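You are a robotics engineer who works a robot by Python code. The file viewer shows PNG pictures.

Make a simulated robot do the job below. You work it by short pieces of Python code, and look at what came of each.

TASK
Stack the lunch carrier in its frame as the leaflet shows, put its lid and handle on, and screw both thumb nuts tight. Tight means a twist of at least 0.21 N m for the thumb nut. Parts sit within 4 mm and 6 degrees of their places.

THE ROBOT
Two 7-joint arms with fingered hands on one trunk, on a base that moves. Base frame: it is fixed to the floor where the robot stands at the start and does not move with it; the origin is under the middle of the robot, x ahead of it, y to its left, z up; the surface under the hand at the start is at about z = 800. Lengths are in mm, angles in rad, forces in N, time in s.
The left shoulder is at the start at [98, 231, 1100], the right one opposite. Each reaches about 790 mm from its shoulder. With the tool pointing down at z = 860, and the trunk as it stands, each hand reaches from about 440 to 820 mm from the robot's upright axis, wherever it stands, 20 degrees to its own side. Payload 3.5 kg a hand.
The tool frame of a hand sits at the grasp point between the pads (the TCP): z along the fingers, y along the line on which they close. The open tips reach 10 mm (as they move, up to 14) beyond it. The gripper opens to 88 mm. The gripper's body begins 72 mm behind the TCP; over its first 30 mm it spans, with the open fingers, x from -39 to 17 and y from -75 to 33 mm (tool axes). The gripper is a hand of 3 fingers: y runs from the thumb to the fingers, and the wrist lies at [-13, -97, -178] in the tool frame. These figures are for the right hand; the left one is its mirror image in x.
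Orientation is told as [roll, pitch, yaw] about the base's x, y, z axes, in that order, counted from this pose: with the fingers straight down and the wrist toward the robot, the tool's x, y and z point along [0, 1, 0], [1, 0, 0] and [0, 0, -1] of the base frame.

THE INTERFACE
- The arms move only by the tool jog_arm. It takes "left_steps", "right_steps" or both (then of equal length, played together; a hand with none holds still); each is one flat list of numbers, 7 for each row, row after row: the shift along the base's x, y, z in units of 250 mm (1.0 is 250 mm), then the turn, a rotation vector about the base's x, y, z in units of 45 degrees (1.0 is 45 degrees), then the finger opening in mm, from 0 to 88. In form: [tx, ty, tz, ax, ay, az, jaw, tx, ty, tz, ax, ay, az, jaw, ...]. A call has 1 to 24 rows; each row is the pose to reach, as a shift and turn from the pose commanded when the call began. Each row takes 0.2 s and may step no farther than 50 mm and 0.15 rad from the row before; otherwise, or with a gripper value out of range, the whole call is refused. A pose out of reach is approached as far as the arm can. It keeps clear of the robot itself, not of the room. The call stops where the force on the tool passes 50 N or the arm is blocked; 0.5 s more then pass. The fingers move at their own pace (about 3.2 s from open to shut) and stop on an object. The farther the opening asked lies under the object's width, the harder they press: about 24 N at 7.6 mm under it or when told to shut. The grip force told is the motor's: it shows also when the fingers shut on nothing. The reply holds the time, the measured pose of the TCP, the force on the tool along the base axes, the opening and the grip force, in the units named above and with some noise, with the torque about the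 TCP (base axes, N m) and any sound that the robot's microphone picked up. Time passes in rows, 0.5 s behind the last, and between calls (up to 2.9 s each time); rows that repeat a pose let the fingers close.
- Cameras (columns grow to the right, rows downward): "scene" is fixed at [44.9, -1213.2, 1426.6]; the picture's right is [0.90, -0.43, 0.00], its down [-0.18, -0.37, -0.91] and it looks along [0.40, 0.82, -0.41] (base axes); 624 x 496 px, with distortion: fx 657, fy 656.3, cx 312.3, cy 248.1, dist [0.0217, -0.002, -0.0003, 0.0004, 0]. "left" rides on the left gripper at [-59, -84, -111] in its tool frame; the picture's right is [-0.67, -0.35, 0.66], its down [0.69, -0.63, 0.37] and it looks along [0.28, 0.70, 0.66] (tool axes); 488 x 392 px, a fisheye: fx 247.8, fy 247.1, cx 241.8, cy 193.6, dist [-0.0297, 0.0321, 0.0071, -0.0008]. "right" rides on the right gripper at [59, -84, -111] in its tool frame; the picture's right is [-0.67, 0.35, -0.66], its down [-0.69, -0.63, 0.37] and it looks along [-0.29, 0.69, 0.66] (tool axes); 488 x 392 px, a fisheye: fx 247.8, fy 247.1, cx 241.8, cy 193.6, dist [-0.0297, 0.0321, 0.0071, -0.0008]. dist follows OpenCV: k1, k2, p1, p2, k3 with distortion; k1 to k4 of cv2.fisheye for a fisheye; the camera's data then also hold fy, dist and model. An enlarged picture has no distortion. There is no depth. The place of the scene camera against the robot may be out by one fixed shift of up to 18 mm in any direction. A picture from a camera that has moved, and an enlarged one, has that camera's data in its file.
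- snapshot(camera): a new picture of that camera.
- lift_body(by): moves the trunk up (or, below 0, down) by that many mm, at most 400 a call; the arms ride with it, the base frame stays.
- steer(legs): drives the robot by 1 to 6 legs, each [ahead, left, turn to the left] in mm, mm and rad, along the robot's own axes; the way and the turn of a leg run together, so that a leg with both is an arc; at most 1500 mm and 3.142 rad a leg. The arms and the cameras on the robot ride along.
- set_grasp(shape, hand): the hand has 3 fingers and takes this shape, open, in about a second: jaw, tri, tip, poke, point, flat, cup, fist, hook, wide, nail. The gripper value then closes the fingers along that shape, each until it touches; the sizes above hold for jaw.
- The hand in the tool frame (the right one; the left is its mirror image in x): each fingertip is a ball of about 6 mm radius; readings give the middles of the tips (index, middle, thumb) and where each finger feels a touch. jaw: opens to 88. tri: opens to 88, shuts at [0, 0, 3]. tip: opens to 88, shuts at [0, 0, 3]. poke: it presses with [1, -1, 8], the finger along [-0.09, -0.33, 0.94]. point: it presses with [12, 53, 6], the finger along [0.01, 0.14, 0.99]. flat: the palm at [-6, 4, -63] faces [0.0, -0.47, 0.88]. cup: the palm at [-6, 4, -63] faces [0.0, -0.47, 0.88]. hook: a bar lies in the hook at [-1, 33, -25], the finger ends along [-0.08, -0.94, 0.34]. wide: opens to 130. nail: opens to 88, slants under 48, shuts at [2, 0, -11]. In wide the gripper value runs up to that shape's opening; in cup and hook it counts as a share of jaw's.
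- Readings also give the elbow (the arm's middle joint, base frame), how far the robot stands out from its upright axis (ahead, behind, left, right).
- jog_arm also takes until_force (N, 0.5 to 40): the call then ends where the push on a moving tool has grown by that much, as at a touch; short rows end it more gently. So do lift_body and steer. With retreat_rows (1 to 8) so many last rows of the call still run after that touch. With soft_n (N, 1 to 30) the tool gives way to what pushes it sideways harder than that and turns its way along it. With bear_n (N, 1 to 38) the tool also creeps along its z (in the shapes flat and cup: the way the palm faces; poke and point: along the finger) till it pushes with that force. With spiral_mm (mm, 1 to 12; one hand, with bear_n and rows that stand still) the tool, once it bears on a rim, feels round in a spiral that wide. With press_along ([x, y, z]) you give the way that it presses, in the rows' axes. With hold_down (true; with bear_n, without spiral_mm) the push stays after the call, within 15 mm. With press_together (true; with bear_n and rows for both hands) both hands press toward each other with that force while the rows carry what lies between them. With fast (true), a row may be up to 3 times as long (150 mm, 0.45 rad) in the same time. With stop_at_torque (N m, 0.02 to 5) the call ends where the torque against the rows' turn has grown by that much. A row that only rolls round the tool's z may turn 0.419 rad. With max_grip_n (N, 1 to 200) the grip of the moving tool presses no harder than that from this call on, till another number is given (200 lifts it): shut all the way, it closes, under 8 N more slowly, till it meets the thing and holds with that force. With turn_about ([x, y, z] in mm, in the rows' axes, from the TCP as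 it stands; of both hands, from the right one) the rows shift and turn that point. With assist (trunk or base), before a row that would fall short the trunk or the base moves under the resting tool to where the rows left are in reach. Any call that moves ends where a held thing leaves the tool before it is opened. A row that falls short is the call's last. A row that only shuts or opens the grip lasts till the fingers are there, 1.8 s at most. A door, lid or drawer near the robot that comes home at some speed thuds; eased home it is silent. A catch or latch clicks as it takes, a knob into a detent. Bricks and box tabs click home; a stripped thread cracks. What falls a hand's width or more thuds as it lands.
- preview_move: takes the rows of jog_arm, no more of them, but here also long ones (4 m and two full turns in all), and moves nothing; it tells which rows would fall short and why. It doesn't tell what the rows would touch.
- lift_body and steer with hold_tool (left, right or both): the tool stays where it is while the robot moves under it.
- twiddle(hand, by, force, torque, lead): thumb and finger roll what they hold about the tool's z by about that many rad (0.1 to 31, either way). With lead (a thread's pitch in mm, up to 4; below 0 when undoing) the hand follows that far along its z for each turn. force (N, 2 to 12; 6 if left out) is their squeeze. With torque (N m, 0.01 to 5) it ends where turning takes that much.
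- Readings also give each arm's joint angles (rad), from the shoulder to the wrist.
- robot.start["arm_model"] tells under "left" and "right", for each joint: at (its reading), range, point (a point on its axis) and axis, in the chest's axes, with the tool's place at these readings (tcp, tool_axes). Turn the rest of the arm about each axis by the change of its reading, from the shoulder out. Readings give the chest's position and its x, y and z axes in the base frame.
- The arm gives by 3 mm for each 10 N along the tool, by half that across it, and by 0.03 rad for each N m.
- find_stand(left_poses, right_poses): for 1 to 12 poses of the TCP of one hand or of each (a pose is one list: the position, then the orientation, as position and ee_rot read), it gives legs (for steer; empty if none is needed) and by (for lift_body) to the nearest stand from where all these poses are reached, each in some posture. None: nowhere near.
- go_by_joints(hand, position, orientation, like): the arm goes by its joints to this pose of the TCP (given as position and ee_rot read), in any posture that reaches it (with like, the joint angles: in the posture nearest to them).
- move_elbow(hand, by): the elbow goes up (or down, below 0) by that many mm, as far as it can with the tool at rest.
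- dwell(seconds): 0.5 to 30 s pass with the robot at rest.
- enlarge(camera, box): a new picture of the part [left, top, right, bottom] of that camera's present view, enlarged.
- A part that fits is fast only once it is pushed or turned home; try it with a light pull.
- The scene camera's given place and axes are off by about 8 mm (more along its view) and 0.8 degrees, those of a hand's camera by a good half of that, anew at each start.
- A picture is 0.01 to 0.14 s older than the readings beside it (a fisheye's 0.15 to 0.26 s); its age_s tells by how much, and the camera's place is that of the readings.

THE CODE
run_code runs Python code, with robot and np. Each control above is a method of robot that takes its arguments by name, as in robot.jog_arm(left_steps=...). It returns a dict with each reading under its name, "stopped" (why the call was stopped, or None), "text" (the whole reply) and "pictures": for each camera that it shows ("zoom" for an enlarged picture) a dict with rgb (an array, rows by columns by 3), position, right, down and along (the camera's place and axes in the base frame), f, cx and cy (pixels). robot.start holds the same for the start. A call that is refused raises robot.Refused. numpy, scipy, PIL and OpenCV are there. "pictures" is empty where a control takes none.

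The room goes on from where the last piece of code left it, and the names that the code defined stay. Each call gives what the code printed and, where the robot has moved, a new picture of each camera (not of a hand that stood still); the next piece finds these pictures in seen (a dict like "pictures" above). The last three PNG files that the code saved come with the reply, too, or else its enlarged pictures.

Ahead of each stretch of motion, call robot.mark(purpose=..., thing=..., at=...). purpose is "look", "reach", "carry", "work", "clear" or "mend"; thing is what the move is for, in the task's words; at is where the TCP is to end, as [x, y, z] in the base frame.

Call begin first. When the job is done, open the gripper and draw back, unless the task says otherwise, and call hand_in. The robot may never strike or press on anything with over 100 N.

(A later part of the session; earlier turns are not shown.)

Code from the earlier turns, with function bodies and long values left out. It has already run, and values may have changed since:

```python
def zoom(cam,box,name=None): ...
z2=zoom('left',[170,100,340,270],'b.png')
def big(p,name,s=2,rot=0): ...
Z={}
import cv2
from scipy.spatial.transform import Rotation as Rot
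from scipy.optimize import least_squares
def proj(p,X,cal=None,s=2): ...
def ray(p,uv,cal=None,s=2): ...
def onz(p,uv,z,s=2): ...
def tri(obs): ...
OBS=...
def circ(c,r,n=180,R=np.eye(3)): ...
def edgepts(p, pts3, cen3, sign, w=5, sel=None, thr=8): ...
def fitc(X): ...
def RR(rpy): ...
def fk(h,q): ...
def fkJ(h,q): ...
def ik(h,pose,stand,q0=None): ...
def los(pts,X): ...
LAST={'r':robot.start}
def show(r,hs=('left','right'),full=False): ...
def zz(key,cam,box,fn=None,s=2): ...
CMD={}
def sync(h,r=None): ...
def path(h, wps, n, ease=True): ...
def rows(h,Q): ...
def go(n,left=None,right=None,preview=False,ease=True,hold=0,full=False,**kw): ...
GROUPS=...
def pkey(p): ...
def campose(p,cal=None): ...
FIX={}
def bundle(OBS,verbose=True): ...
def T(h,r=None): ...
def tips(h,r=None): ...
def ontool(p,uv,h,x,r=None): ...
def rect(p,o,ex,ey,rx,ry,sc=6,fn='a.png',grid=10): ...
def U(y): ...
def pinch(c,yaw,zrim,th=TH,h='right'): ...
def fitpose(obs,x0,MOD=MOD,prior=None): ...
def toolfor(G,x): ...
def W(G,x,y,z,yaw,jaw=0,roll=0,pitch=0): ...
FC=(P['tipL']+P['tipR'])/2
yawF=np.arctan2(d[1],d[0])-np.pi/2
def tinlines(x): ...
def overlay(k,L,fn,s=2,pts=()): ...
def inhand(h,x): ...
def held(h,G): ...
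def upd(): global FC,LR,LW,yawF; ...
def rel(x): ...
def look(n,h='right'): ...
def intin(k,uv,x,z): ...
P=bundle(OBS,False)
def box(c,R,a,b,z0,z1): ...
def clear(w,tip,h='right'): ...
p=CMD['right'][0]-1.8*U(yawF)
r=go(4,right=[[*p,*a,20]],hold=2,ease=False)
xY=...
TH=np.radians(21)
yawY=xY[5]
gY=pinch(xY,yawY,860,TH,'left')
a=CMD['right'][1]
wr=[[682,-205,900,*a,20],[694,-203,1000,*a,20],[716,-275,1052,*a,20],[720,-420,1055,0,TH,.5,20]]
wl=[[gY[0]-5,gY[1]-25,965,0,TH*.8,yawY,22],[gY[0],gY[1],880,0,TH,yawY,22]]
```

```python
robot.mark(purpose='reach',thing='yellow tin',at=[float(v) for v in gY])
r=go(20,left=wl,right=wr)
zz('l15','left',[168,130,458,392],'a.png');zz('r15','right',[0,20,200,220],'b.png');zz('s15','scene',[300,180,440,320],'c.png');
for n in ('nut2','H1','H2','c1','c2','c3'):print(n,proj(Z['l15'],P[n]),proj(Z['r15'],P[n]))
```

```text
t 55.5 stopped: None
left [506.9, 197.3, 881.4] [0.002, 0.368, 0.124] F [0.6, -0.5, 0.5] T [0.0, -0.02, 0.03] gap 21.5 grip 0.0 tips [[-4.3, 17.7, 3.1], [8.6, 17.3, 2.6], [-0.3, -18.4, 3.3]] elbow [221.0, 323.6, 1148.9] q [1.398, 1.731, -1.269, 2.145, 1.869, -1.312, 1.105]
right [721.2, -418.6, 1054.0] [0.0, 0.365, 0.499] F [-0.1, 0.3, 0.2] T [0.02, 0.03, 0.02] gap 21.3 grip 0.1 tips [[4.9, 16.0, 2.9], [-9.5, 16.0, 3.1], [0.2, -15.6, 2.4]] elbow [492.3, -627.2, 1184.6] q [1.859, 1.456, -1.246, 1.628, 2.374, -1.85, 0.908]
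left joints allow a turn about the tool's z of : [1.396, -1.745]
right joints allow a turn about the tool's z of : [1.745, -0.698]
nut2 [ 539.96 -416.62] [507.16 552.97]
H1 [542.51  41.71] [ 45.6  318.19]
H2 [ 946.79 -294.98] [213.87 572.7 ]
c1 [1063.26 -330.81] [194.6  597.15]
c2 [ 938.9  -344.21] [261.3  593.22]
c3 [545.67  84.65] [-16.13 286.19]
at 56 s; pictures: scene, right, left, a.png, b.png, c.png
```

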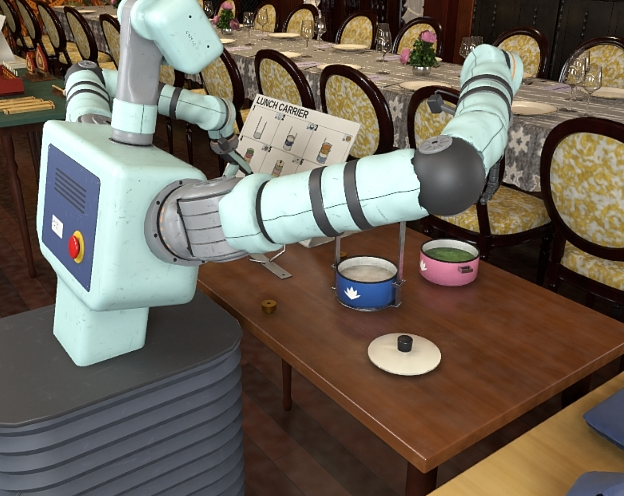

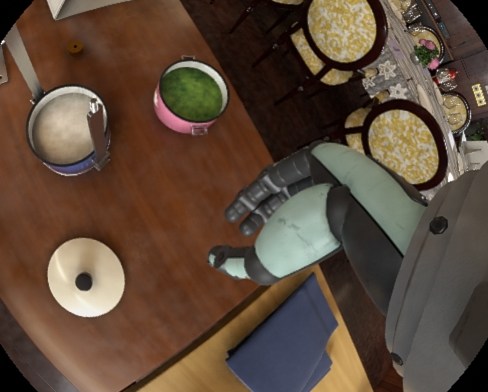

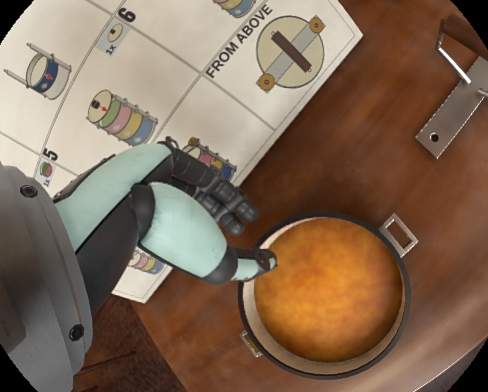

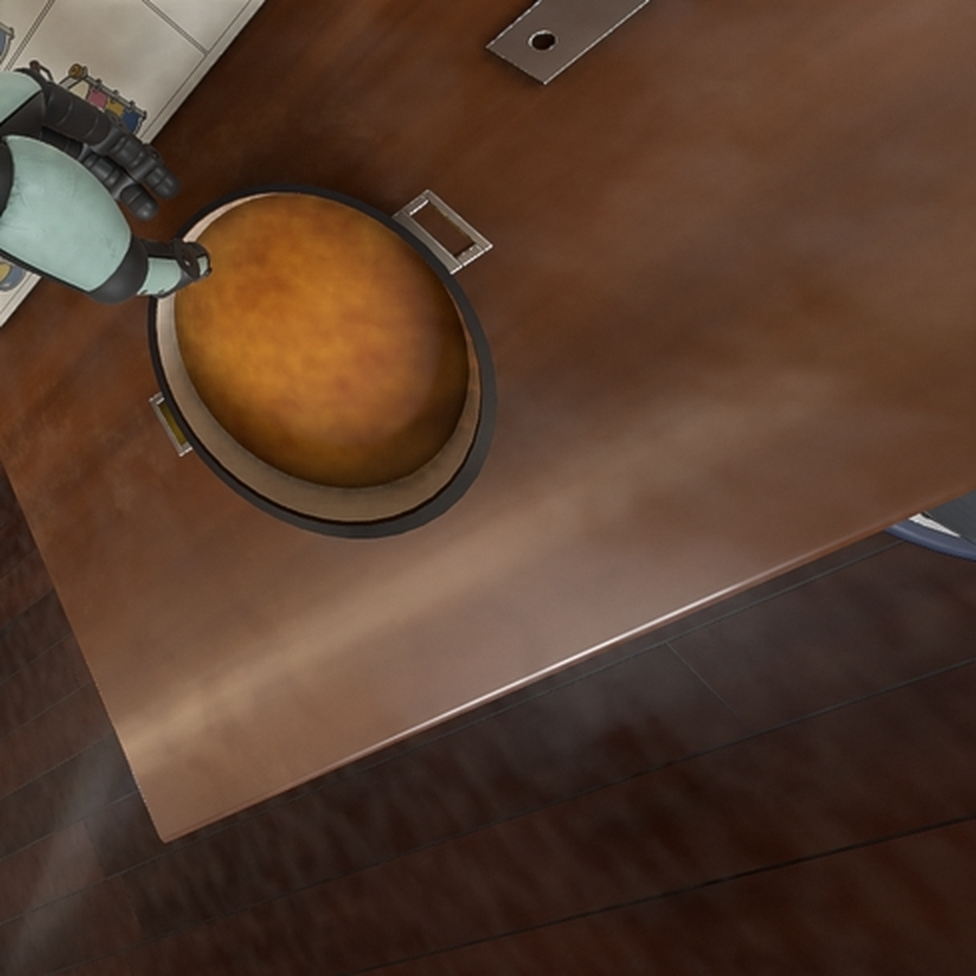

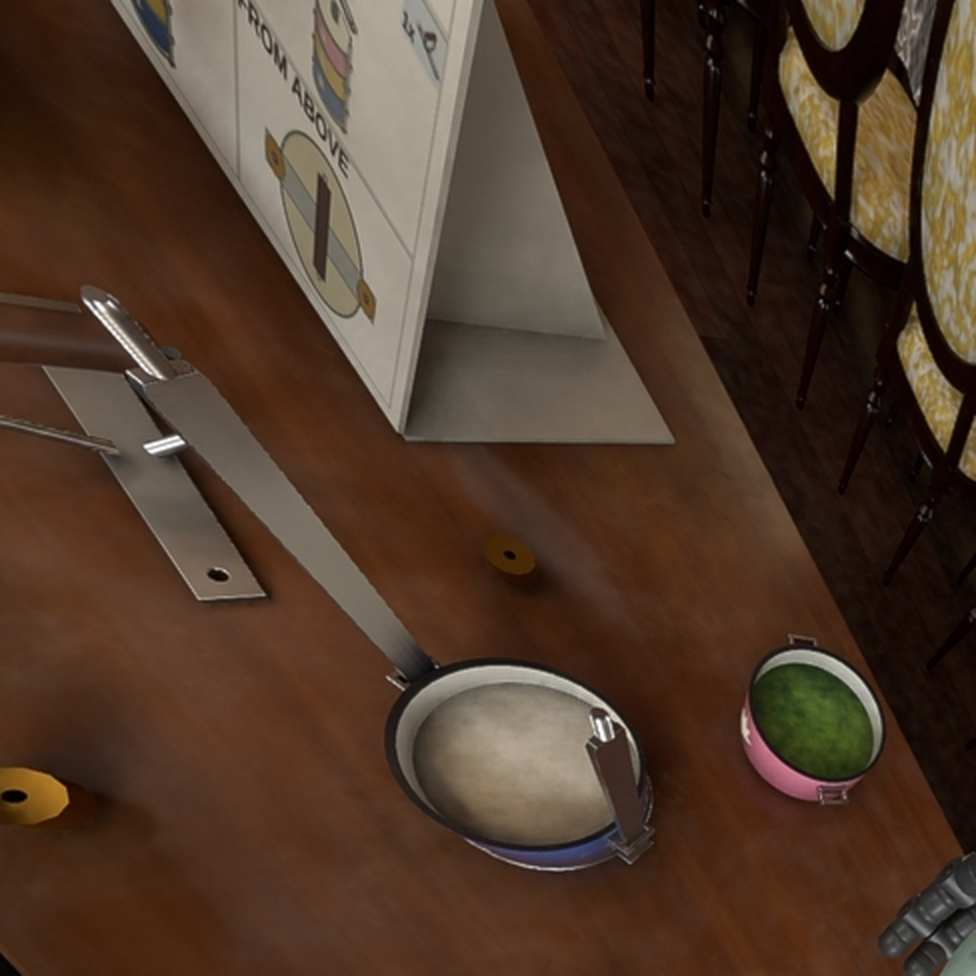

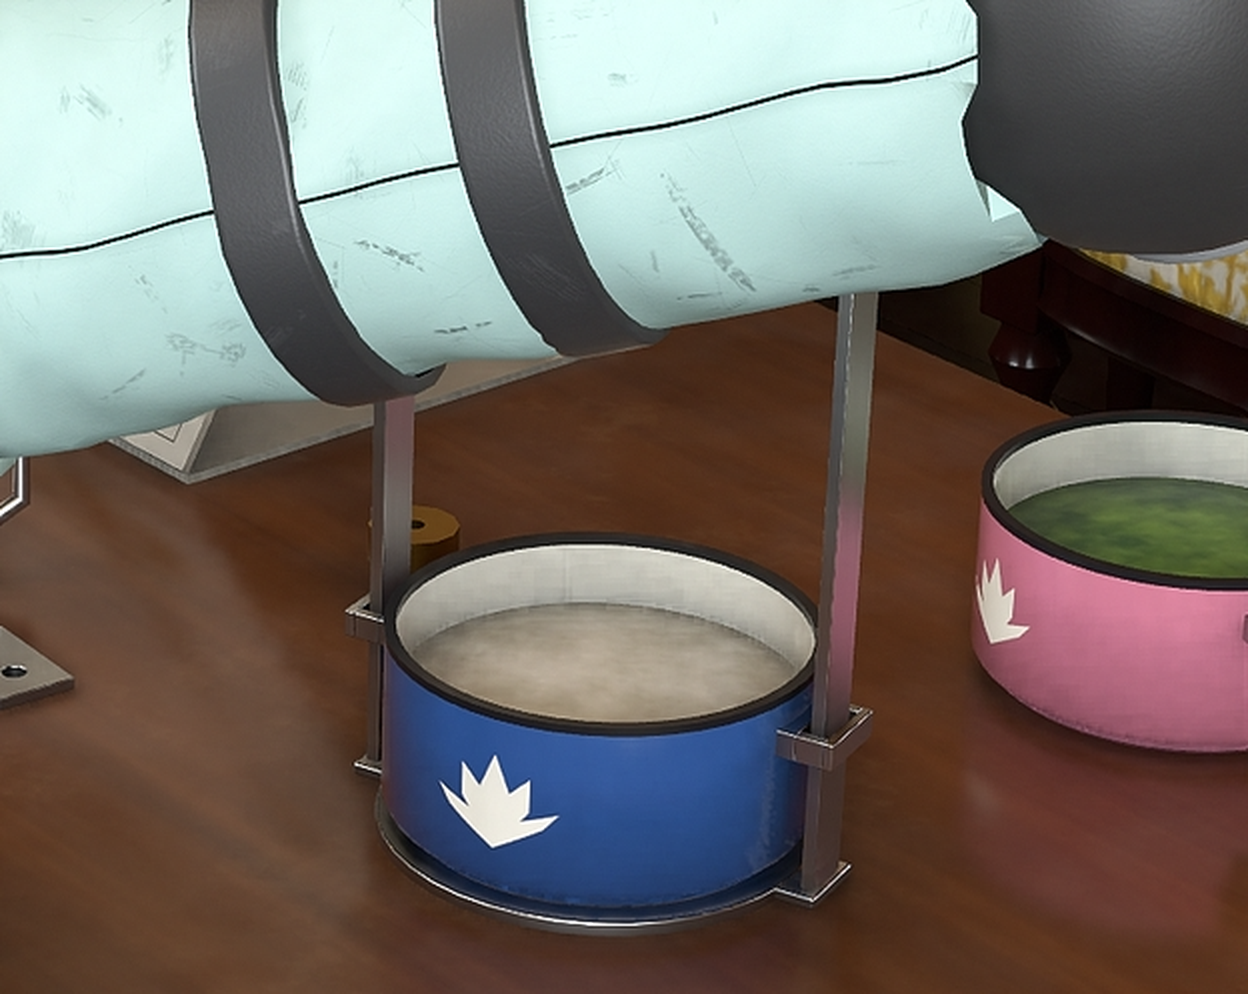

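```python
OBS['ylug2'].append(('l15',(428,189)));OBS['ylug1'].append(('l15',(494,247)))
OBS['y1']=[('l_yel',(165,527)),('l15',(149,400))];OBS['y2']=[('l_yel',(214,641)),('l15',(182,457))];GROUPS[0]+=['y1','y2']
OBS['H1'].append(('l15',(542,41)));OBS['c3'].append(('l15',(546,84)))
for n,u in dict(nut2=(510,554),H2=(218,574),c1=(198,599),c2=(266,596),leaf=(674,441),nut1=(14,796)).items():OBS[n].append(('r15',u))
OBS['tipL0']=OBS['tipL'];OBS['tipR0']=OBS['tipR'];GROUPS[3]+=['tipL0','tipR0']
OBS['tipL']=[('r15',(94,294)),('l14',(396,673))];OBS['tipR']=[('r15',(599,712))];FIX['tipR']=(P['tipR'].copy(),10)
P=bundle(OBS,False);upd();print(P['tipL'],P['tipR'],P['tipL0'],P['tipR0'])
for n,u in dict(footR=(815,896),footR2=(850,864),footL=(355,764)).items():print(n,onz(Z['s15'],u,P[n][2])-P[n])
xY=fitpose([('l15','4',(494,247)),('l15','3',(428,189)),('l15','1',(149,400)),('l15','2',(182,457)),('s_yel','4',(711,559)),('s_yel','3',(829,532))],np.r_[449,188,850,0,0,.125],prior=np.array([10,10,1,.002,.002,1]))
yawY=xY[5];gY=pinch(xY,yawY,860,TH,'left')-(np.array(LAST['r']['left_position'])-CMD['left'][0]);print(gY)
r=go(5,left=[[*gY,0,TH,yawY,22]])
r=go(1,left=[[*gY,0,TH,yawY,0]],hold=1)
robot.mark(purpose='carry',thing='yellow tin',at=[679,-206,905])
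r=go(7,left=[[gY[0],gY[1]-3,gY[2]+50,0,TH,yawY,0]],hold=2)
zz('l16','left',[168,130,458,392],'a.png');
```

```text
scene [-1.2   2.76 -6.65] [-0.59 -0.07 -0.31]
right [ 2.24 -0.06 -3.43] [-0.63 -0.    0.09]
left [-0.97  2.21 -0.68] [ 0.3  -0.1  -0.24]
left [ 381.8  -18.6 1216.2] [ 0.36 -0.13  0.29] [ 0.02  0.01 -0.04]
left [ 424.7   -8.  1214.7] [-0.07  0.07  0.12] [-0.03 -0.03  0.  ]
left [ 424.7   -6.8 1214.8] [ 0.02  0.02 -0.01] [-0.    0.01  0.01]
left [ 424.8   -7.  1214.8] [ 0.04  0.02 -0.03] [-0.    0.01  0.01]
left [ 425.    -7.  1214.7] [ 0.   -0.04 -0.06] [ 0.02  0.01 -0.01]
left [ 475.6  133.1 1015.4] [-0.37  0.09 -0.31] [ 0.   -0.01  0.02]
right [ 337.3 -313.2 1167.5] [ 0.21  0.15 -0.22] [ 0.04  0.09 -0.02]
right [ 489.7 -467.  1168.8] [0.09 0.07 0.67] [-0.1   0.02 -0.05]
right [ 616.4 -168.6 1205.4] [0.35 0.28 0.14] [-0.04  0.1  -0.06]
right [ 618.8 -173.  1119.4] [ 0.13  0.01 -0.6 ] [ 0.02 -0.1  -0.01]
right [ 621.  -177.6 1159.8] [-0.15 -0.66 -0.22] [ 0.05 -0.03  0.07]
right [ 658.1 -387.9 1187.6] [-0.32 -0.06 -0.05] [ 0.07 -0.08 -0.01]
right [ 686.2 -508.7  982.4] [-0.22 -0.06  0.48] [-0.01  0.01  0.07]
right [ 770.7 -410.2  985.2] [-0.08  0.27 -0.21] [-0.05 -0.01 -0.  ]
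[ 628.38 -239.09 1015.12] 32.45831940381407 135.94300498439677
[ 591.9  -181.73 1015.15] [ 664.86 -296.44 1015.1 ] [ 594.37 -177.55 1015.04] [ 660.65 -295.95 1015.11]
footR [ 5.   -0.42  0.  ]
footR2 [ 3.52 -0.18  0.  ]
footL [-2.65 -5.23  0.  ]
fit [447.65 188.41 849.6 ] [-0.18 -0.    7.22] [0.3  0.39 0.56 0.74 0.23 0.31 0.13 0.46]
[507.88 193.1  848.62]
t 56.9 stopped: None
left [507.1, 194.7, 850.7] [0.002, 0.368, 0.122] F [-0.1, -0.2, 1.0] T [-0.02, 0.01, 0.0] gap 21.5 grip 0.0 tips [[-4.3, 17.7, 3.1], [8.6, 17.3, 2.6], [-0.3, -18.4, 3.3]] elbow [232.6, 328.5, 1141.0] q [1.333, 1.693, -1.292, 2.147, 1.758, -1.241, 1.126]
left joints allow a turn about the tool's z of : [1.571, -1.745]
t 58.4 stopped: None
left [506.1, 193.4, 849.2] [0.002, 0.366, 0.123] F [0.2, -0.1, 0.4] T [0.02, -0.18, -0.02] gap 0.0 grip 23.9 tips [[-6.3, 4.8, 3.5], [11.3, 6.0, 3.1], [-0.2, -4.8, 2.1]] elbow [226.9, 325.1, 1136.1] q [1.33, 1.695, -1.293, 2.149, 1.751, -1.236, 1.129]
left_mean force : [0.33, 0.03, 0.15]
left_touch : [[-5.2, 0.9, 4.1], [9.0, 3.8, 6.2], [-0.9, -2.6, -2.1]]
right_mean force : [-0.17, 0.04, -0.3]
left joints allow a turn about the tool's z of : [1.571, -1.745]
t 60.4 stopped: None
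left [506.6, 191.3, 900.4] [0.0, 0.371, 0.129] F [-0.8, 0.6, -3.1] T [0.03, -0.24, -0.01] gap 0.0 grip 23.9 tips [[-5.8, 4.8, 3.6], [8.2, 6.5, 3.1], [-0.2, -4.8, 2.1]] elbow [222.3, 325.3, 1155.5] q [1.426, 1.744, -1.232, 2.161, 1.932, -1.375, 1.14]
left_mean force : [-0.2, 0.29, -3.37]
left_touch : [[-4.0, 2.4, 3.5], [6.0, 3.9, 7.7], [-1.2, -3.6, -2.0]]
right_mean force : [-0.01, -0.24, 0.04]
left joints allow a turn about the tool's z of : [1.396, -1.745]
at 60 s; pictures: scene, left, a.png
```

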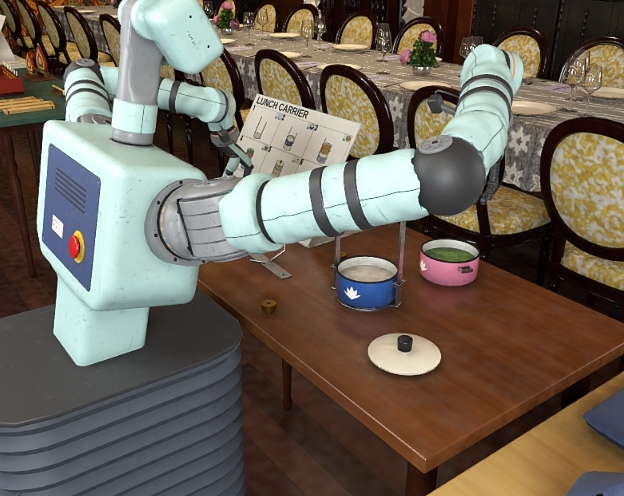

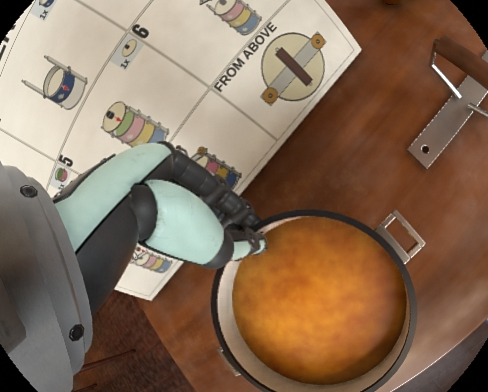

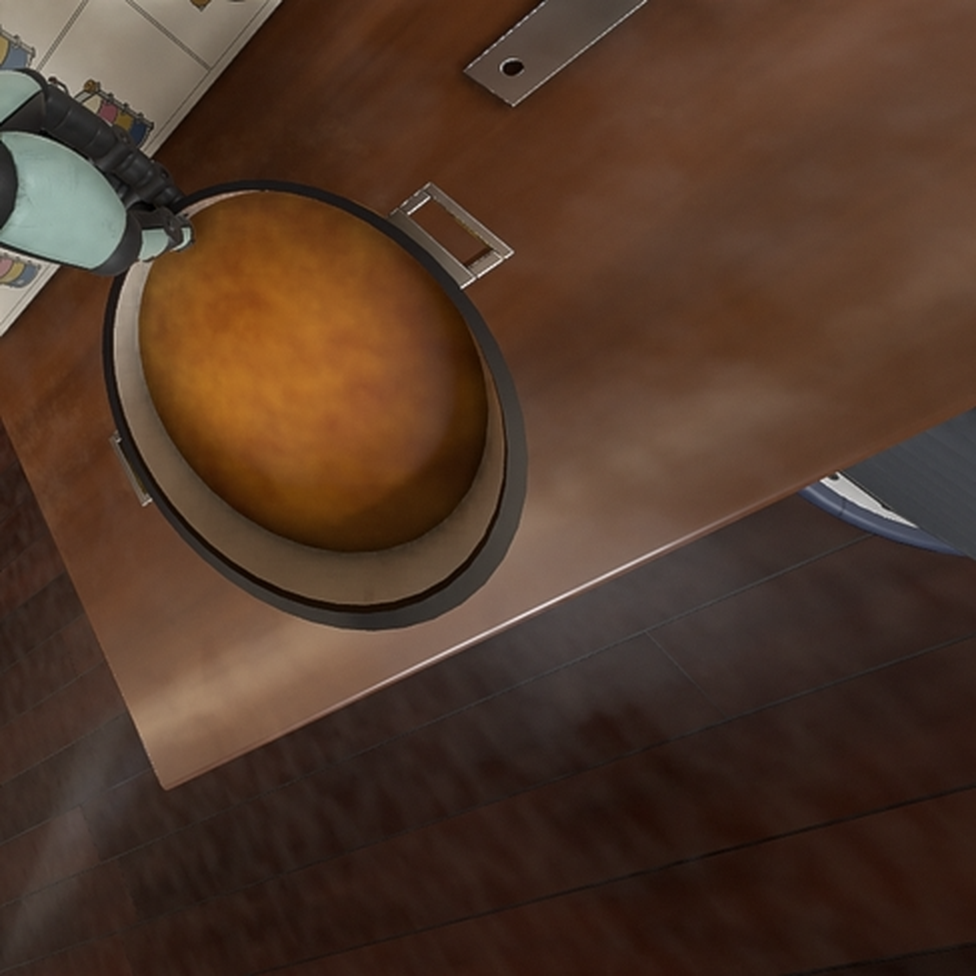

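```python
def fitpose(obs,x0,MOD=MOD,prior=None):
    def f(x):
        R=Rot.from_euler('xyz',x[3:]).as_matrix();r=[]
        for k,n,uv in obs:
            c,d=ray(Z[k],uv)
            if isinstance(n,tuple):
                c=R.T@(c-x[:3]);d=R.T@d;q=c+d*(n[1]-c[2])/d[2];u=q[:2]/np.linalg.norm(q[:2]);nn=np.cross([-u[1],u[0],0],d);nn/=np.linalg.norm(nn)
                r.append([(np.r_[u*n[0],n[1]]-c)@nn,0,0])
            else:
                v=x[:3]+R@MOD[n]-c;r.append(v-d*(v@d))
        if prior is not None:r.append(.3*(x-x0)/prior)
        return np.concatenate(r)
    s=least_squares(f,x0);print('fit',s.x[:3],np.degrees(s.x[3:]),np.linalg.norm(s.fun.reshape(-1,3),axis=1));return s.x
RO=(60.2,10)
x=fitpose([('l16','3',(431,182)),('l16','4',(515,253)),('l16','1',(108,438)),('l16','2',(145,507))]+[('l16',RO,u) for u in [(256,180),(103,350),(365,629),(526,450)]],np.r_[447,186,900,0,0,yawY])
G=inhand('left',x)
wp=[W(G,470,110,1010,yawY+.05),W(G,545,-70,1080,.35),W(G,FC[0],FC[1],1076,yawF)]
go(24,left=wp,preview=True)
```

```text
fit [447.9  185.53 901.34] [-1.47  0.15  8.98] [0.06 0.15 0.43 0.51 0.15 0.02 0.09 0.13]
every row is in reach
left fingertips at the last pose, as now bent (base frame): [[686.0, -213.0, 1069.0], [681.0, -200.0, 1069.0], [676.0, -213.0, 1074.0]]
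at 60 s; pictures: scene
```

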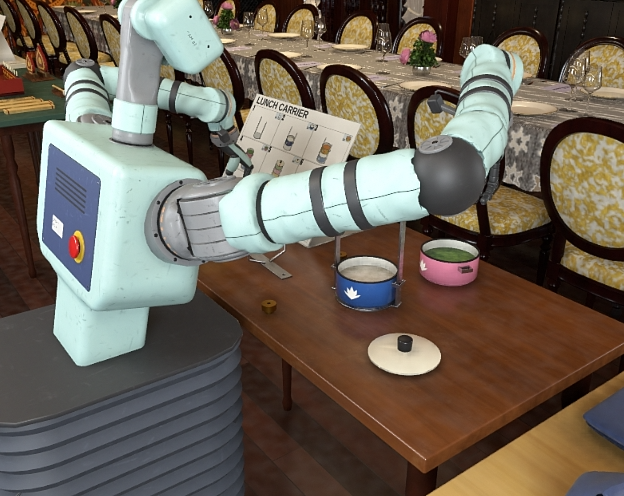

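```python
r=go(24,left=wp)
zz('l17','left',[190,180,440,392]);zz('r17','right',[0,20,170,190]);x=held('left',G)
overlay('l17',tinlines(x)[3:],'a.png');overlay('r17',tinlines(x)[3:],'b.png',pts=[P['tipR']])
```

```text
t 66.1 stopped: None
left [680.9, -210.3, 1073.9] [0.03, 0.37, 0.544] F [-1.5, 0.1, -3.1] T [0.11, -0.18, 0.0] gap 0.0 grip 23.8 tips [[-5.1, 6.0, 2.7], [10.4, 5.9, 2.8], [-0.3, -4.9, 2.0]] elbow [459.2, -4.7, 1237.4] q [2.323, 0.326, -1.504, 0.972, 2.515, -2.03, 2.121]
left_touch : [[-5.2, 3.0, 3.8], [7.2, 4.1, 8.0], [-1.3, -2.9, -1.5]]
left joints allow a turn about the tool's z of : [2.269, -0.175]
at 66 s; pictures: scene, left, a.png, b.png
```

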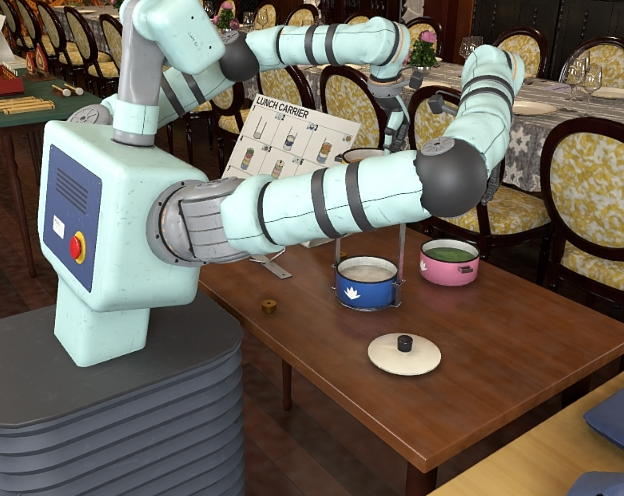

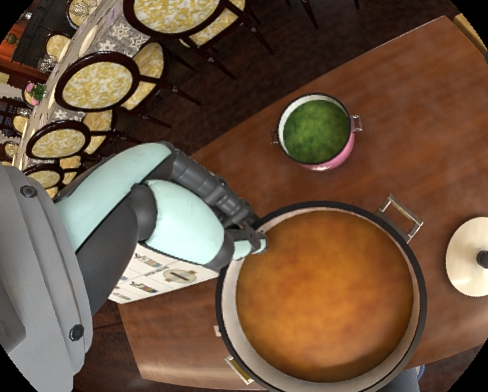

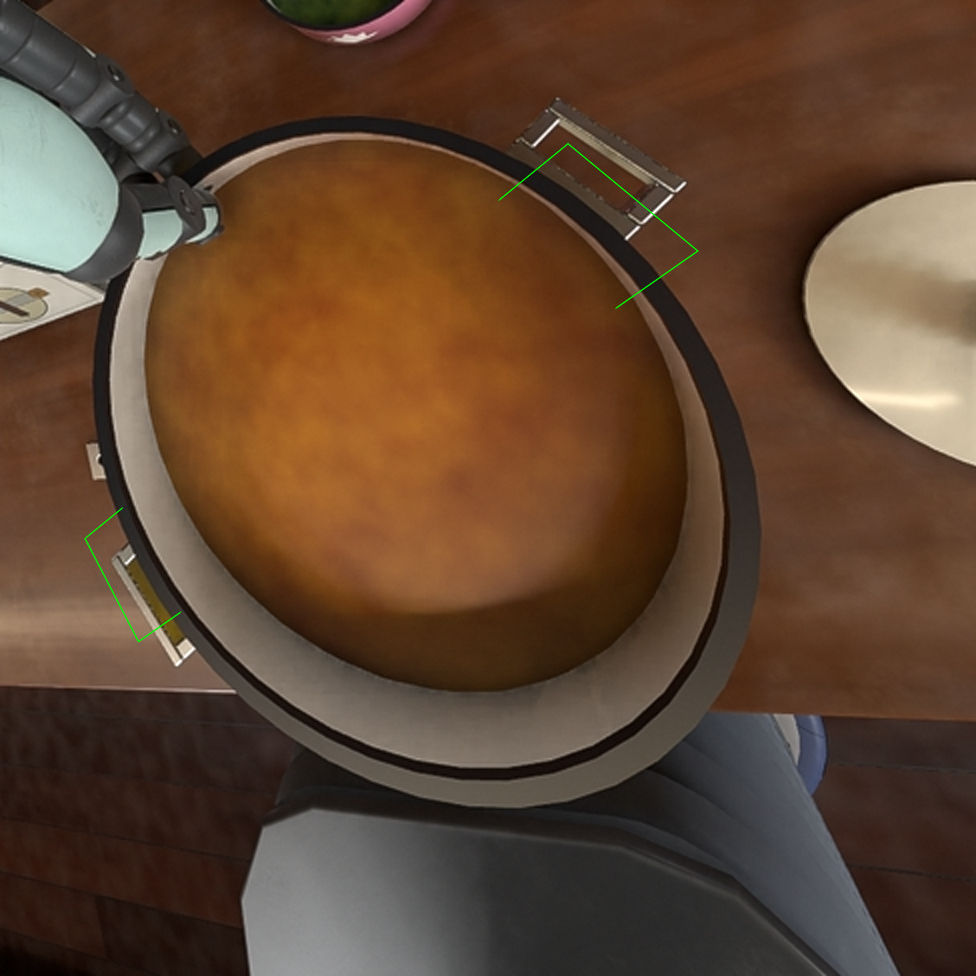

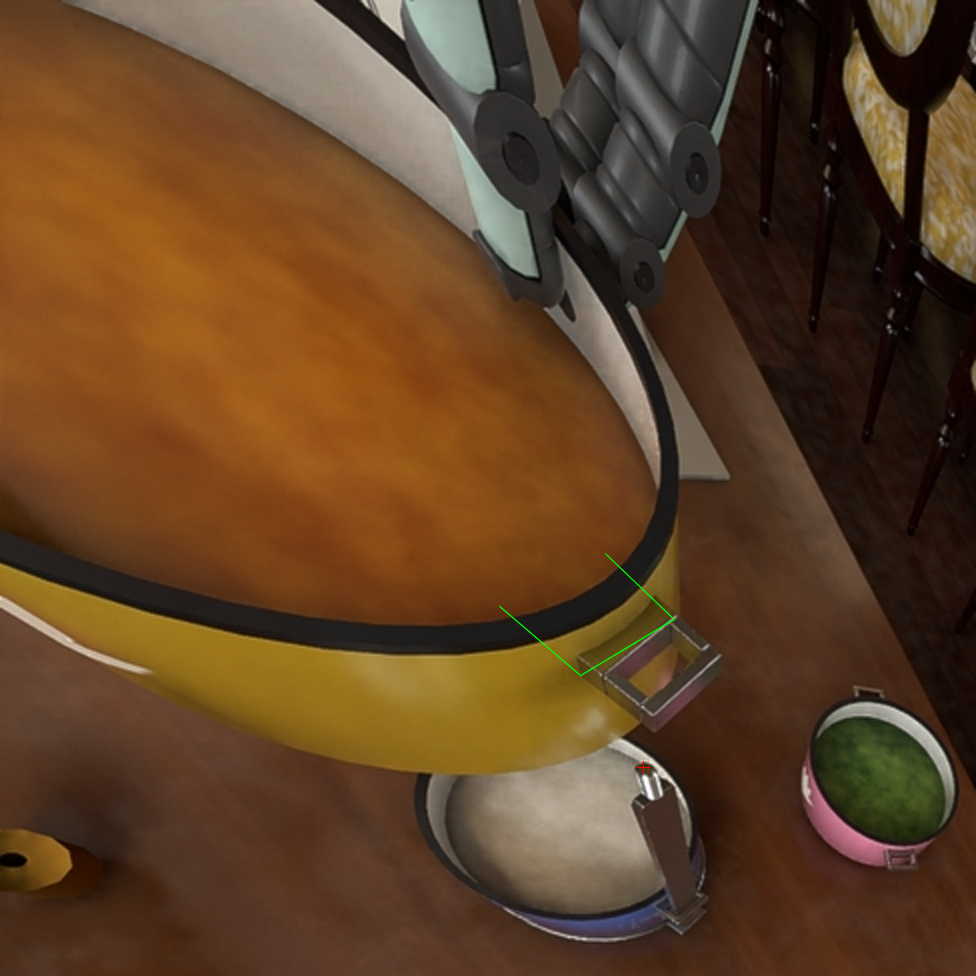

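```python
x=fitpose([('l17','3',(558,98)),('l17','4',(688,184)),('l17','1',(110,559)),('l17','2',(176,666)),('r17','3',(721,654)),('r17','4',(651,717))]+[('l17',RO,u) for u in [(352,116),(93,385),(497,807),(761,550)]],x);rel(x)
G=inhand('left',x)
r=go(8,left=[W(G,FC[0],FC[1],1070,yawF)])
zz('l18','left',[190,180,440,392]);zz('r18','right',[0,20,170,190]);x=held('left',G)
overlay('l18',tinlines(x)[3:],'a.png');overlay('r18',tinlines(x)[3:],'b.png',pts=[P['tipR']])
```

```text
fit [ 632.53 -245.84 1073.3 ] [ 4.36 -0.06 37.89] [0.22 0.16 0.19 0.2  0.15 0.38 0.2  0.1  0.15 0.18]
studs in tin frame [  7.24  70.9  -63.74] [ -5.61 -64.04 -53.48]
t 68.2 stopped: None
left [678.9, -207.8, 1071.8] [-0.052, 0.361, 0.428] F [0.8, -0.3, -3.9] T [0.1, -0.16, 0.0] gap 0.0 grip 23.6 tips [[-4.7, 5.5, 3.8], [10.4, 5.9, 2.8], [0.2, -4.7, 1.8]] elbow [462.8, 25.3, 1236.0] q [2.279, 0.412, -1.447, 1.112, 2.403, -1.911, 2.053]
left_touch : [[-4.2, 2.7, 3.8], [7.9, 3.8, 8.5], [-0.1, -2.7, -2.7]]
left joints allow a turn about the tool's z of : [2.094, -0.349]
at 68 s; pictures: scene, left, a.png, b.png
```

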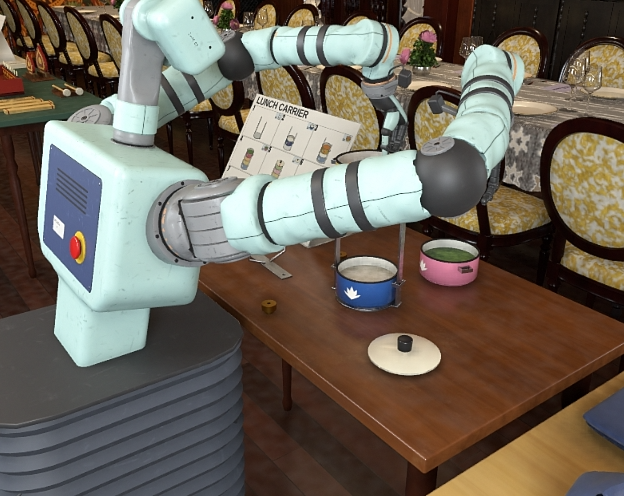

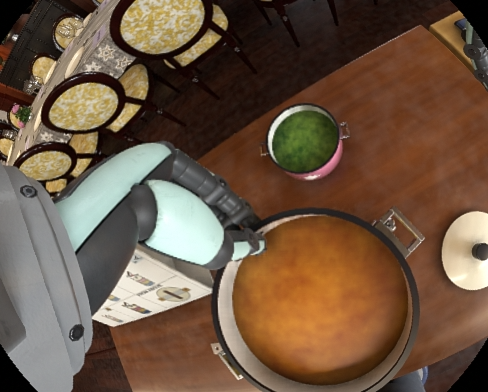

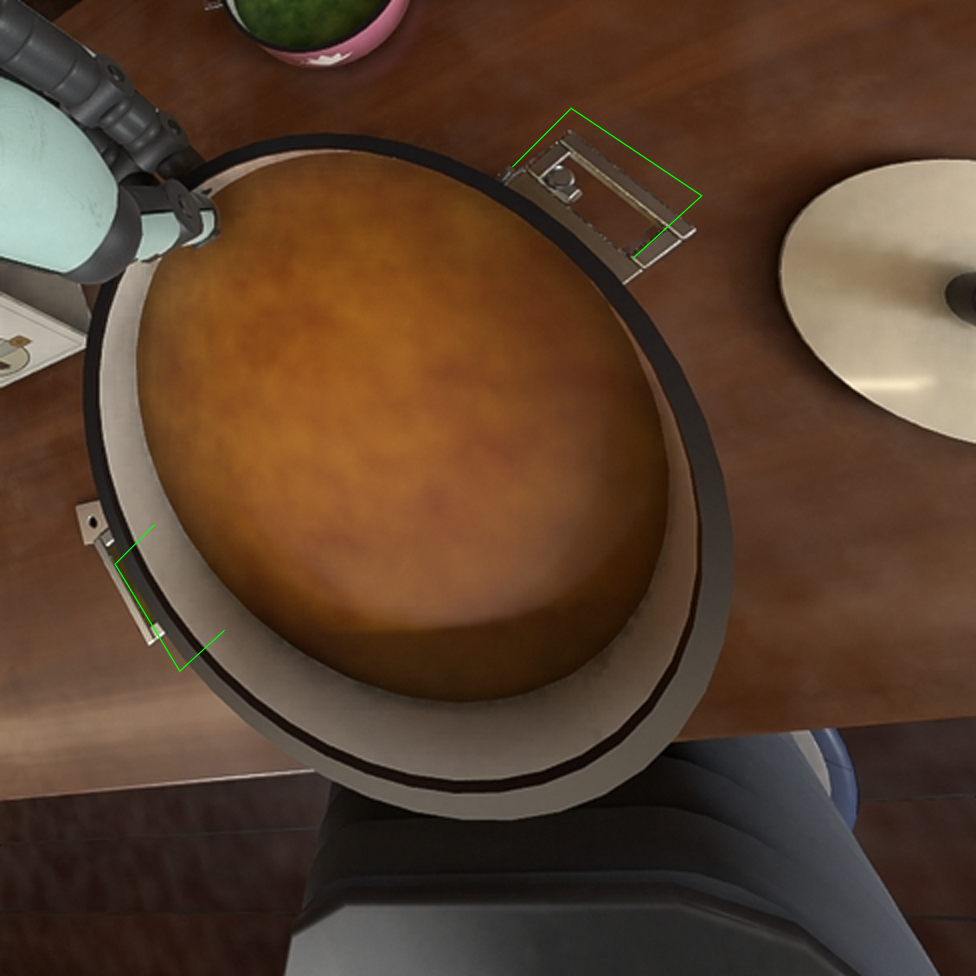

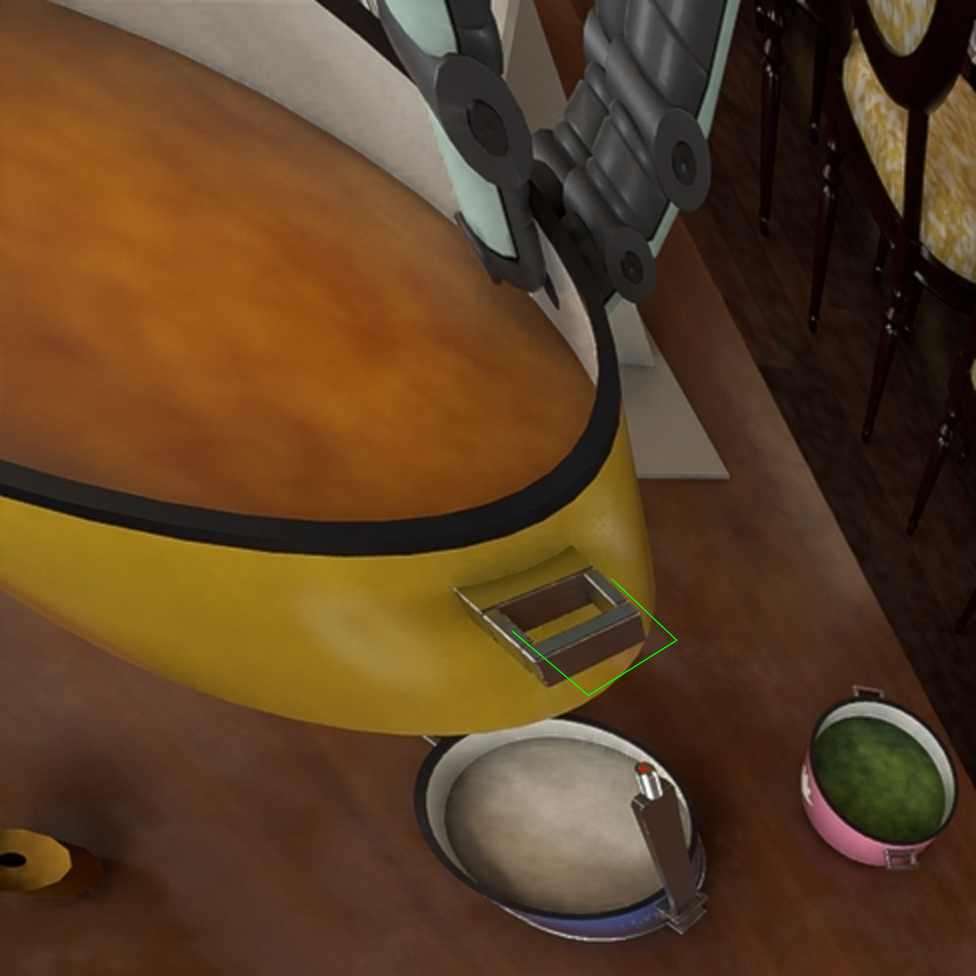

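```python
def track(k0,k1,uv,w=22):
    a=cv2.cvtColor(np.uint8(Z[k0]['rgb']),cv2.COLOR_RGB2GRAY);b=cv2.cvtColor(np.uint8(Z[k1]['rgb']),cv2.COLOR_RGB2GRAY)
    a=cv2.resize(a,None,fx=2,fy=2,interpolation=cv2.INTER_CUBIC);b=cv2.resize(b,None,fx=2,fy=2,interpolation=cv2.INTER_CUBIC)
    u,v=uv;m=cv2.matchTemplate(b,a[v-w:v+w+1,u-w:u+w+1],cv2.TM_CCOEFF_NORMED);_,s,_,l=cv2.minMaxLoc(m);return (l[0]+w,l[1]+w),round(s,2)
for i in range(3):
    r=robot.dwell(seconds=0.5);LAST['r']=r;zz(f'l19{i}','left',[190,180,440,392]);print(r['time_s'],track('l18',f'l19{i}',(680,235),35),r['left_fingertips'],r['left_position'],r['left_ee_rot'])
zz('r19','right',[0,20,170,190],'b.png');big(Z['l192'],'a.png')
```

```text
68.7 ((680, 236), 0.95) [[-4.7, 5.5, 3.8], [10.4, 5.9, 2.8], [0.2, -4.7, 1.8]] [679.0, -208.1, 1071.3] [-0.05, 0.362, 0.428]
69.2 ((680, 236), 0.97) [[-4.7, 5.5, 3.8], [10.4, 5.9, 2.8], [0.2, -4.7, 1.8]] [678.9, -208.2, 1071.3] [-0.05, 0.362, 0.428]
69.7 ((680, 236), 0.97) [[-4.7, 5.5, 3.8], [10.4, 5.9, 2.8], [0.2, -4.7, 1.8]] [678.9, -208.2, 1071.3] [-0.05, 0.362, 0.428]
at 70 s; pictures: scene, b.png, a.png
```

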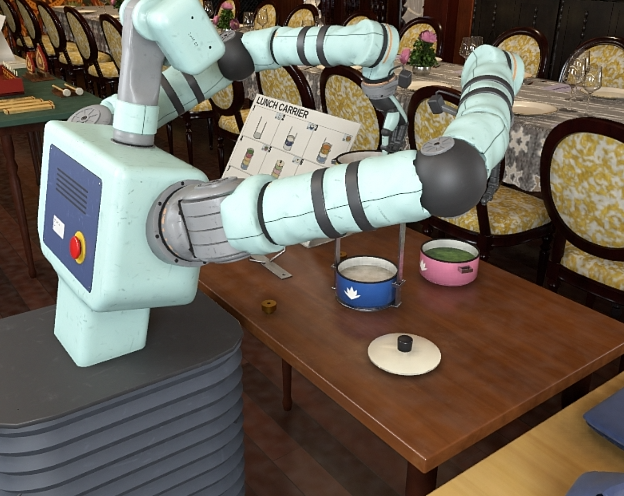

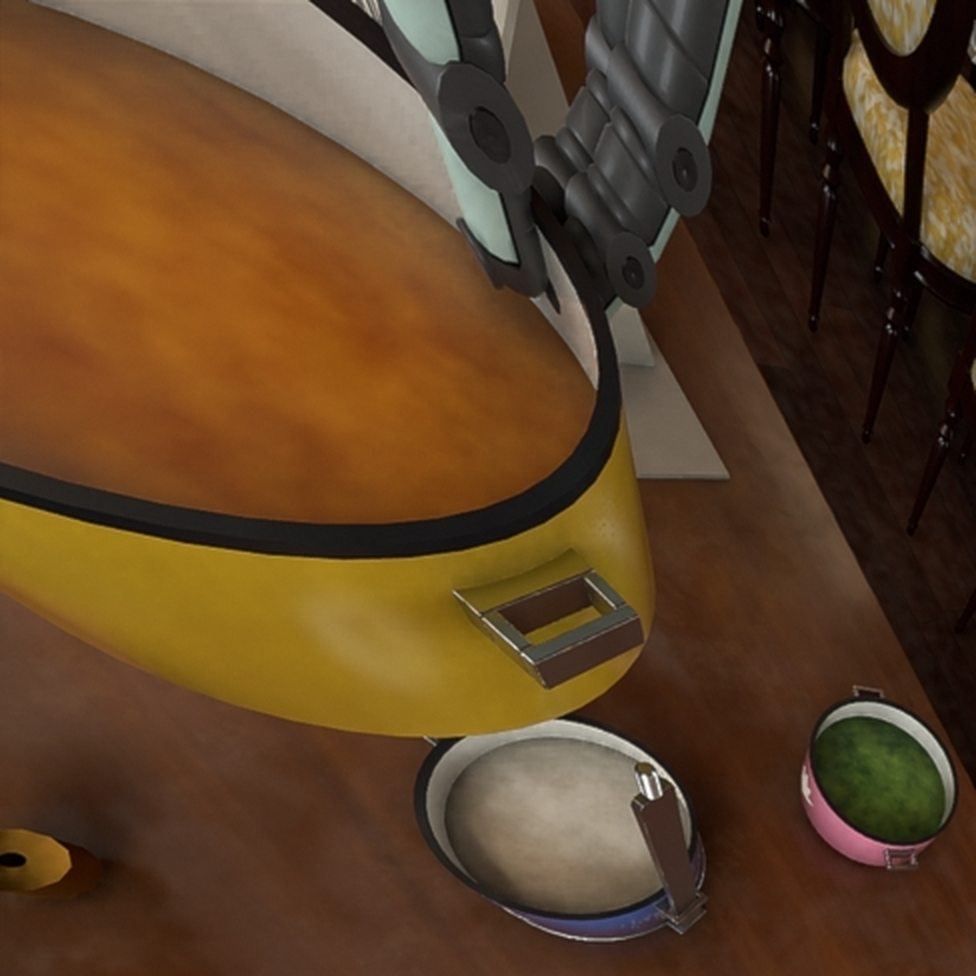

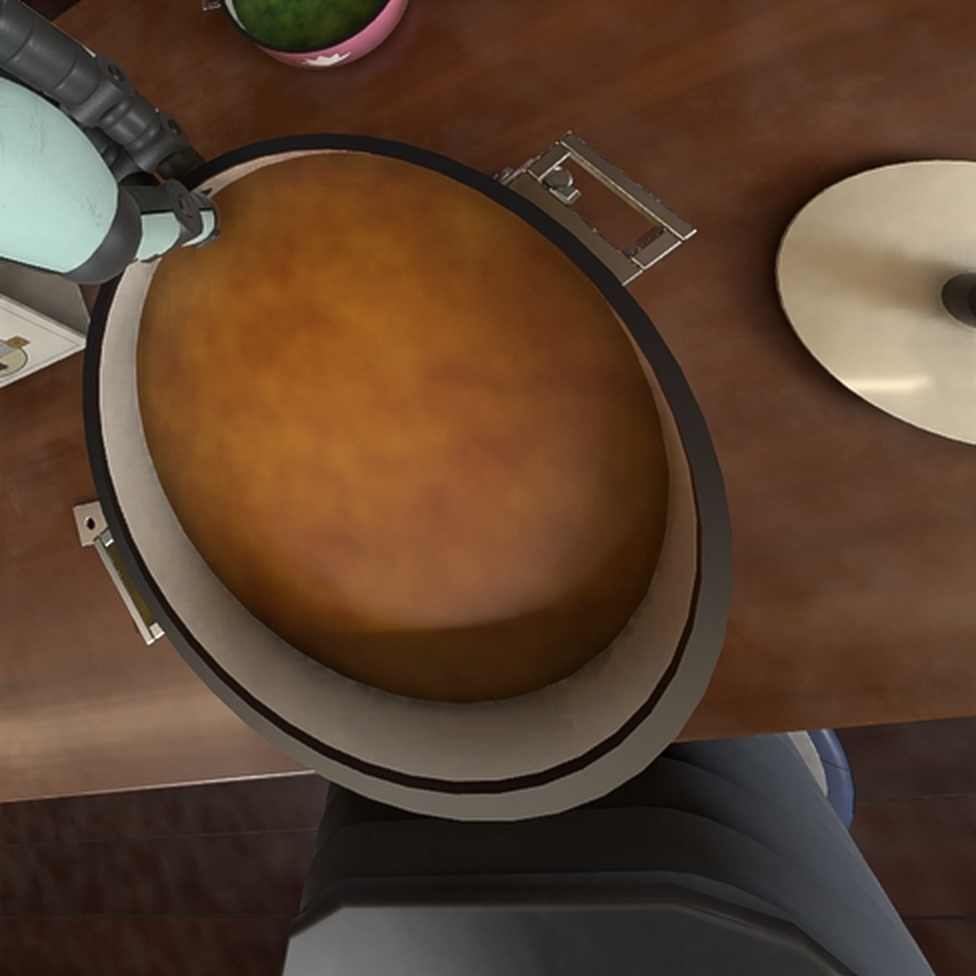

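```python
OBS['tipR']+=[('l192',(559,179)),('r19',(645,768))];OBS['H1'].append(('l192',(90,523)));OBS['nut1'].append(('r19',(12,860)));OBS['leaf'].append(('r19',(729,477)))
OBS['t19a']=[('l192',(569,130)),('r19',(642,616))];OBS['t19b']=[('l192',(698,232)),('r19',(537,665))]
print(proj(Z['l192'],[P['tipR'],P['H1']]))
P=bundle(OBS,False);upd();print(P['tipL'],P['tipR'])
x=fitpose([('l192','3',(569,130)),('l192','4',(698,232)),('l192','1',(92,542)),('l192','2',(149,645)),('r19','3',(642,616)),('r19','4',(537,665))]+[('l192',RO,u) for u in [(325,134),(83,395),(485,821),(734,570)]],x);rel(x)
```

```text
[[560.8  184.66]
 [ 89.76 526.8 ]]
scene [ 0.86  2.88 -6.35] [-0.59 -0.16 -0.32]
right [ 2.51 -0.22 -2.88] [-0.57 -0.06  0.05]
left [-0.88  2.66 -0.65] [ 0.24 -0.15 -0.3 ]
left [ 381.8  -18.6 1216.2] [ 0.4  -0.25  0.32] [ 0.04  0.02 -0.03]
left [ 424.7   -8.  1214.7] [-0.07  0.04  0.1 ] [-0.02 -0.03 -0.  ]
left [ 424.7   -6.8 1214.8] [ 0.01 -0.03 -0.03] [ 0.01  0.01 -0.  ]
left [ 424.8   -7.  1214.8] [ 0.03 -0.03 -0.05] [ 0.01  0.01 -0.  ]
left [ 425.    -7.  1214.7] [ 0.   -0.06 -0.08] [ 0.03  0.02 -0.01]
left [ 475.6  133.1 1015.4] [-0.37  0.02 -0.17] [ 0.02 -0.02  0.01]
left [ 667.2 -273.  1207.4] [-0.01  0.34 -0.08] [-0.08 -0.01  0.02]
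right [ 337.3 -313.2 1167.5] [ 0.16  0.15 -0.22] [ 0.01  0.09 -0.02]
right [ 489.7 -467.  1168.8] [0.09 0.1  0.7 ] [-0.11  0.03 -0.05]
right [ 616.4 -168.6 1205.4] [0.3  0.25 0.19] [-0.03  0.1  -0.05]
right [ 618.8 -173.  1119.4] [ 0.05 -0.05 -0.63] [ 0.02 -0.1   0.01]
right [ 621.  -177.6 1159.8] [-0.22 -0.71 -0.2 ] [ 0.05 -0.02  0.07]
right [ 658.1 -387.9 1187.6] [-0.34 -0.21  0.1 ] [ 0.06 -0.05 -0.01]
right [ 658.7 -388.1 1186.1] [ 0.19  0.17 -0.32] [ 0.06 -0.07 -0.02]
right [ 686.2 -508.7  982.4] [-0.24  0.06  0.58] [-0.03  0.02  0.08]
right [ 770.7 -410.2  985.2] [ 0.03  0.23 -0.21] [-0.05  0.   -0.01]
[ 628.77 -238.8  1014.71] 32.52130256199854 136.04124752462965
[ 592.2  -181.45 1014.73] [ 665.34 -296.15 1014.7 ]
fit [ 626.52 -233.78 1070.86] [-2.36  0.22 28.8 ] [0.2  0.19 0.22 0.24 0.12 0.03 0.11 0.06 0.05 0.18]
studs in tin frame [ -4.64  64.66 -53.53] [  4.18 -70.98 -59.11]
at 70 s; pictures: none, as the robot has not moved
```

```python
G=inhand('left',x);ro=np.radians(-1)
r=go(16,left=[W(G,FC[0],FC[1],1063,yawF,roll=ro),W(G,FC[0],FC[1],1028,yawF,roll=ro)],until_force=3,hold=2)
def lookL(n):
    zz(f'l{n}','left',[205,340,255,390]);zz(f'r{n}','right',[0,20,170,190]);zz(f'l{n}b','left',[358,192,448,282])
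    x=held('left',G)
    overlay(f'l{n}',tinlines(x)[3:],'a.png');overlay(f'r{n}',tinlines(x)[3:],'b.png',pts=[P['tipR'],P['tipL']]);overlay(f'l{n}b',tinlines(x)[3:],'c.png',pts=[P['tipR']]);return x
x=lookL(20)
```

```text
t 73.4 stopped: None
left [680.9, -209.4, 1027.6] [-0.025, 0.355, 0.497] F [0.5, -0.2, -3.3] T [0.11, -0.16, 0.01] gap 0.0 grip 23.9 tips [[-4.7, 5.5, 3.8], [10.4, 5.9, 2.8], [0.2, -4.7, 1.8]] elbow [474.8, 26.7, 1215.7] q [2.211, 0.391, -1.47, 1.175, 2.323, -1.871, 2.147]
left_mean force : [0.24, -0.22, -3.55]
left_touch : [[-4.1, 2.6, 4.1], [7.7, 4.6, 7.9], [-0.7, -2.7, -1.6]]
right_mean force : [-0.32, -0.49, 0.13]
left joints allow a turn about the tool's z of : [2.269, -0.349]
at 73 s; pictures: scene, left, a.png, b.png, c.png
```

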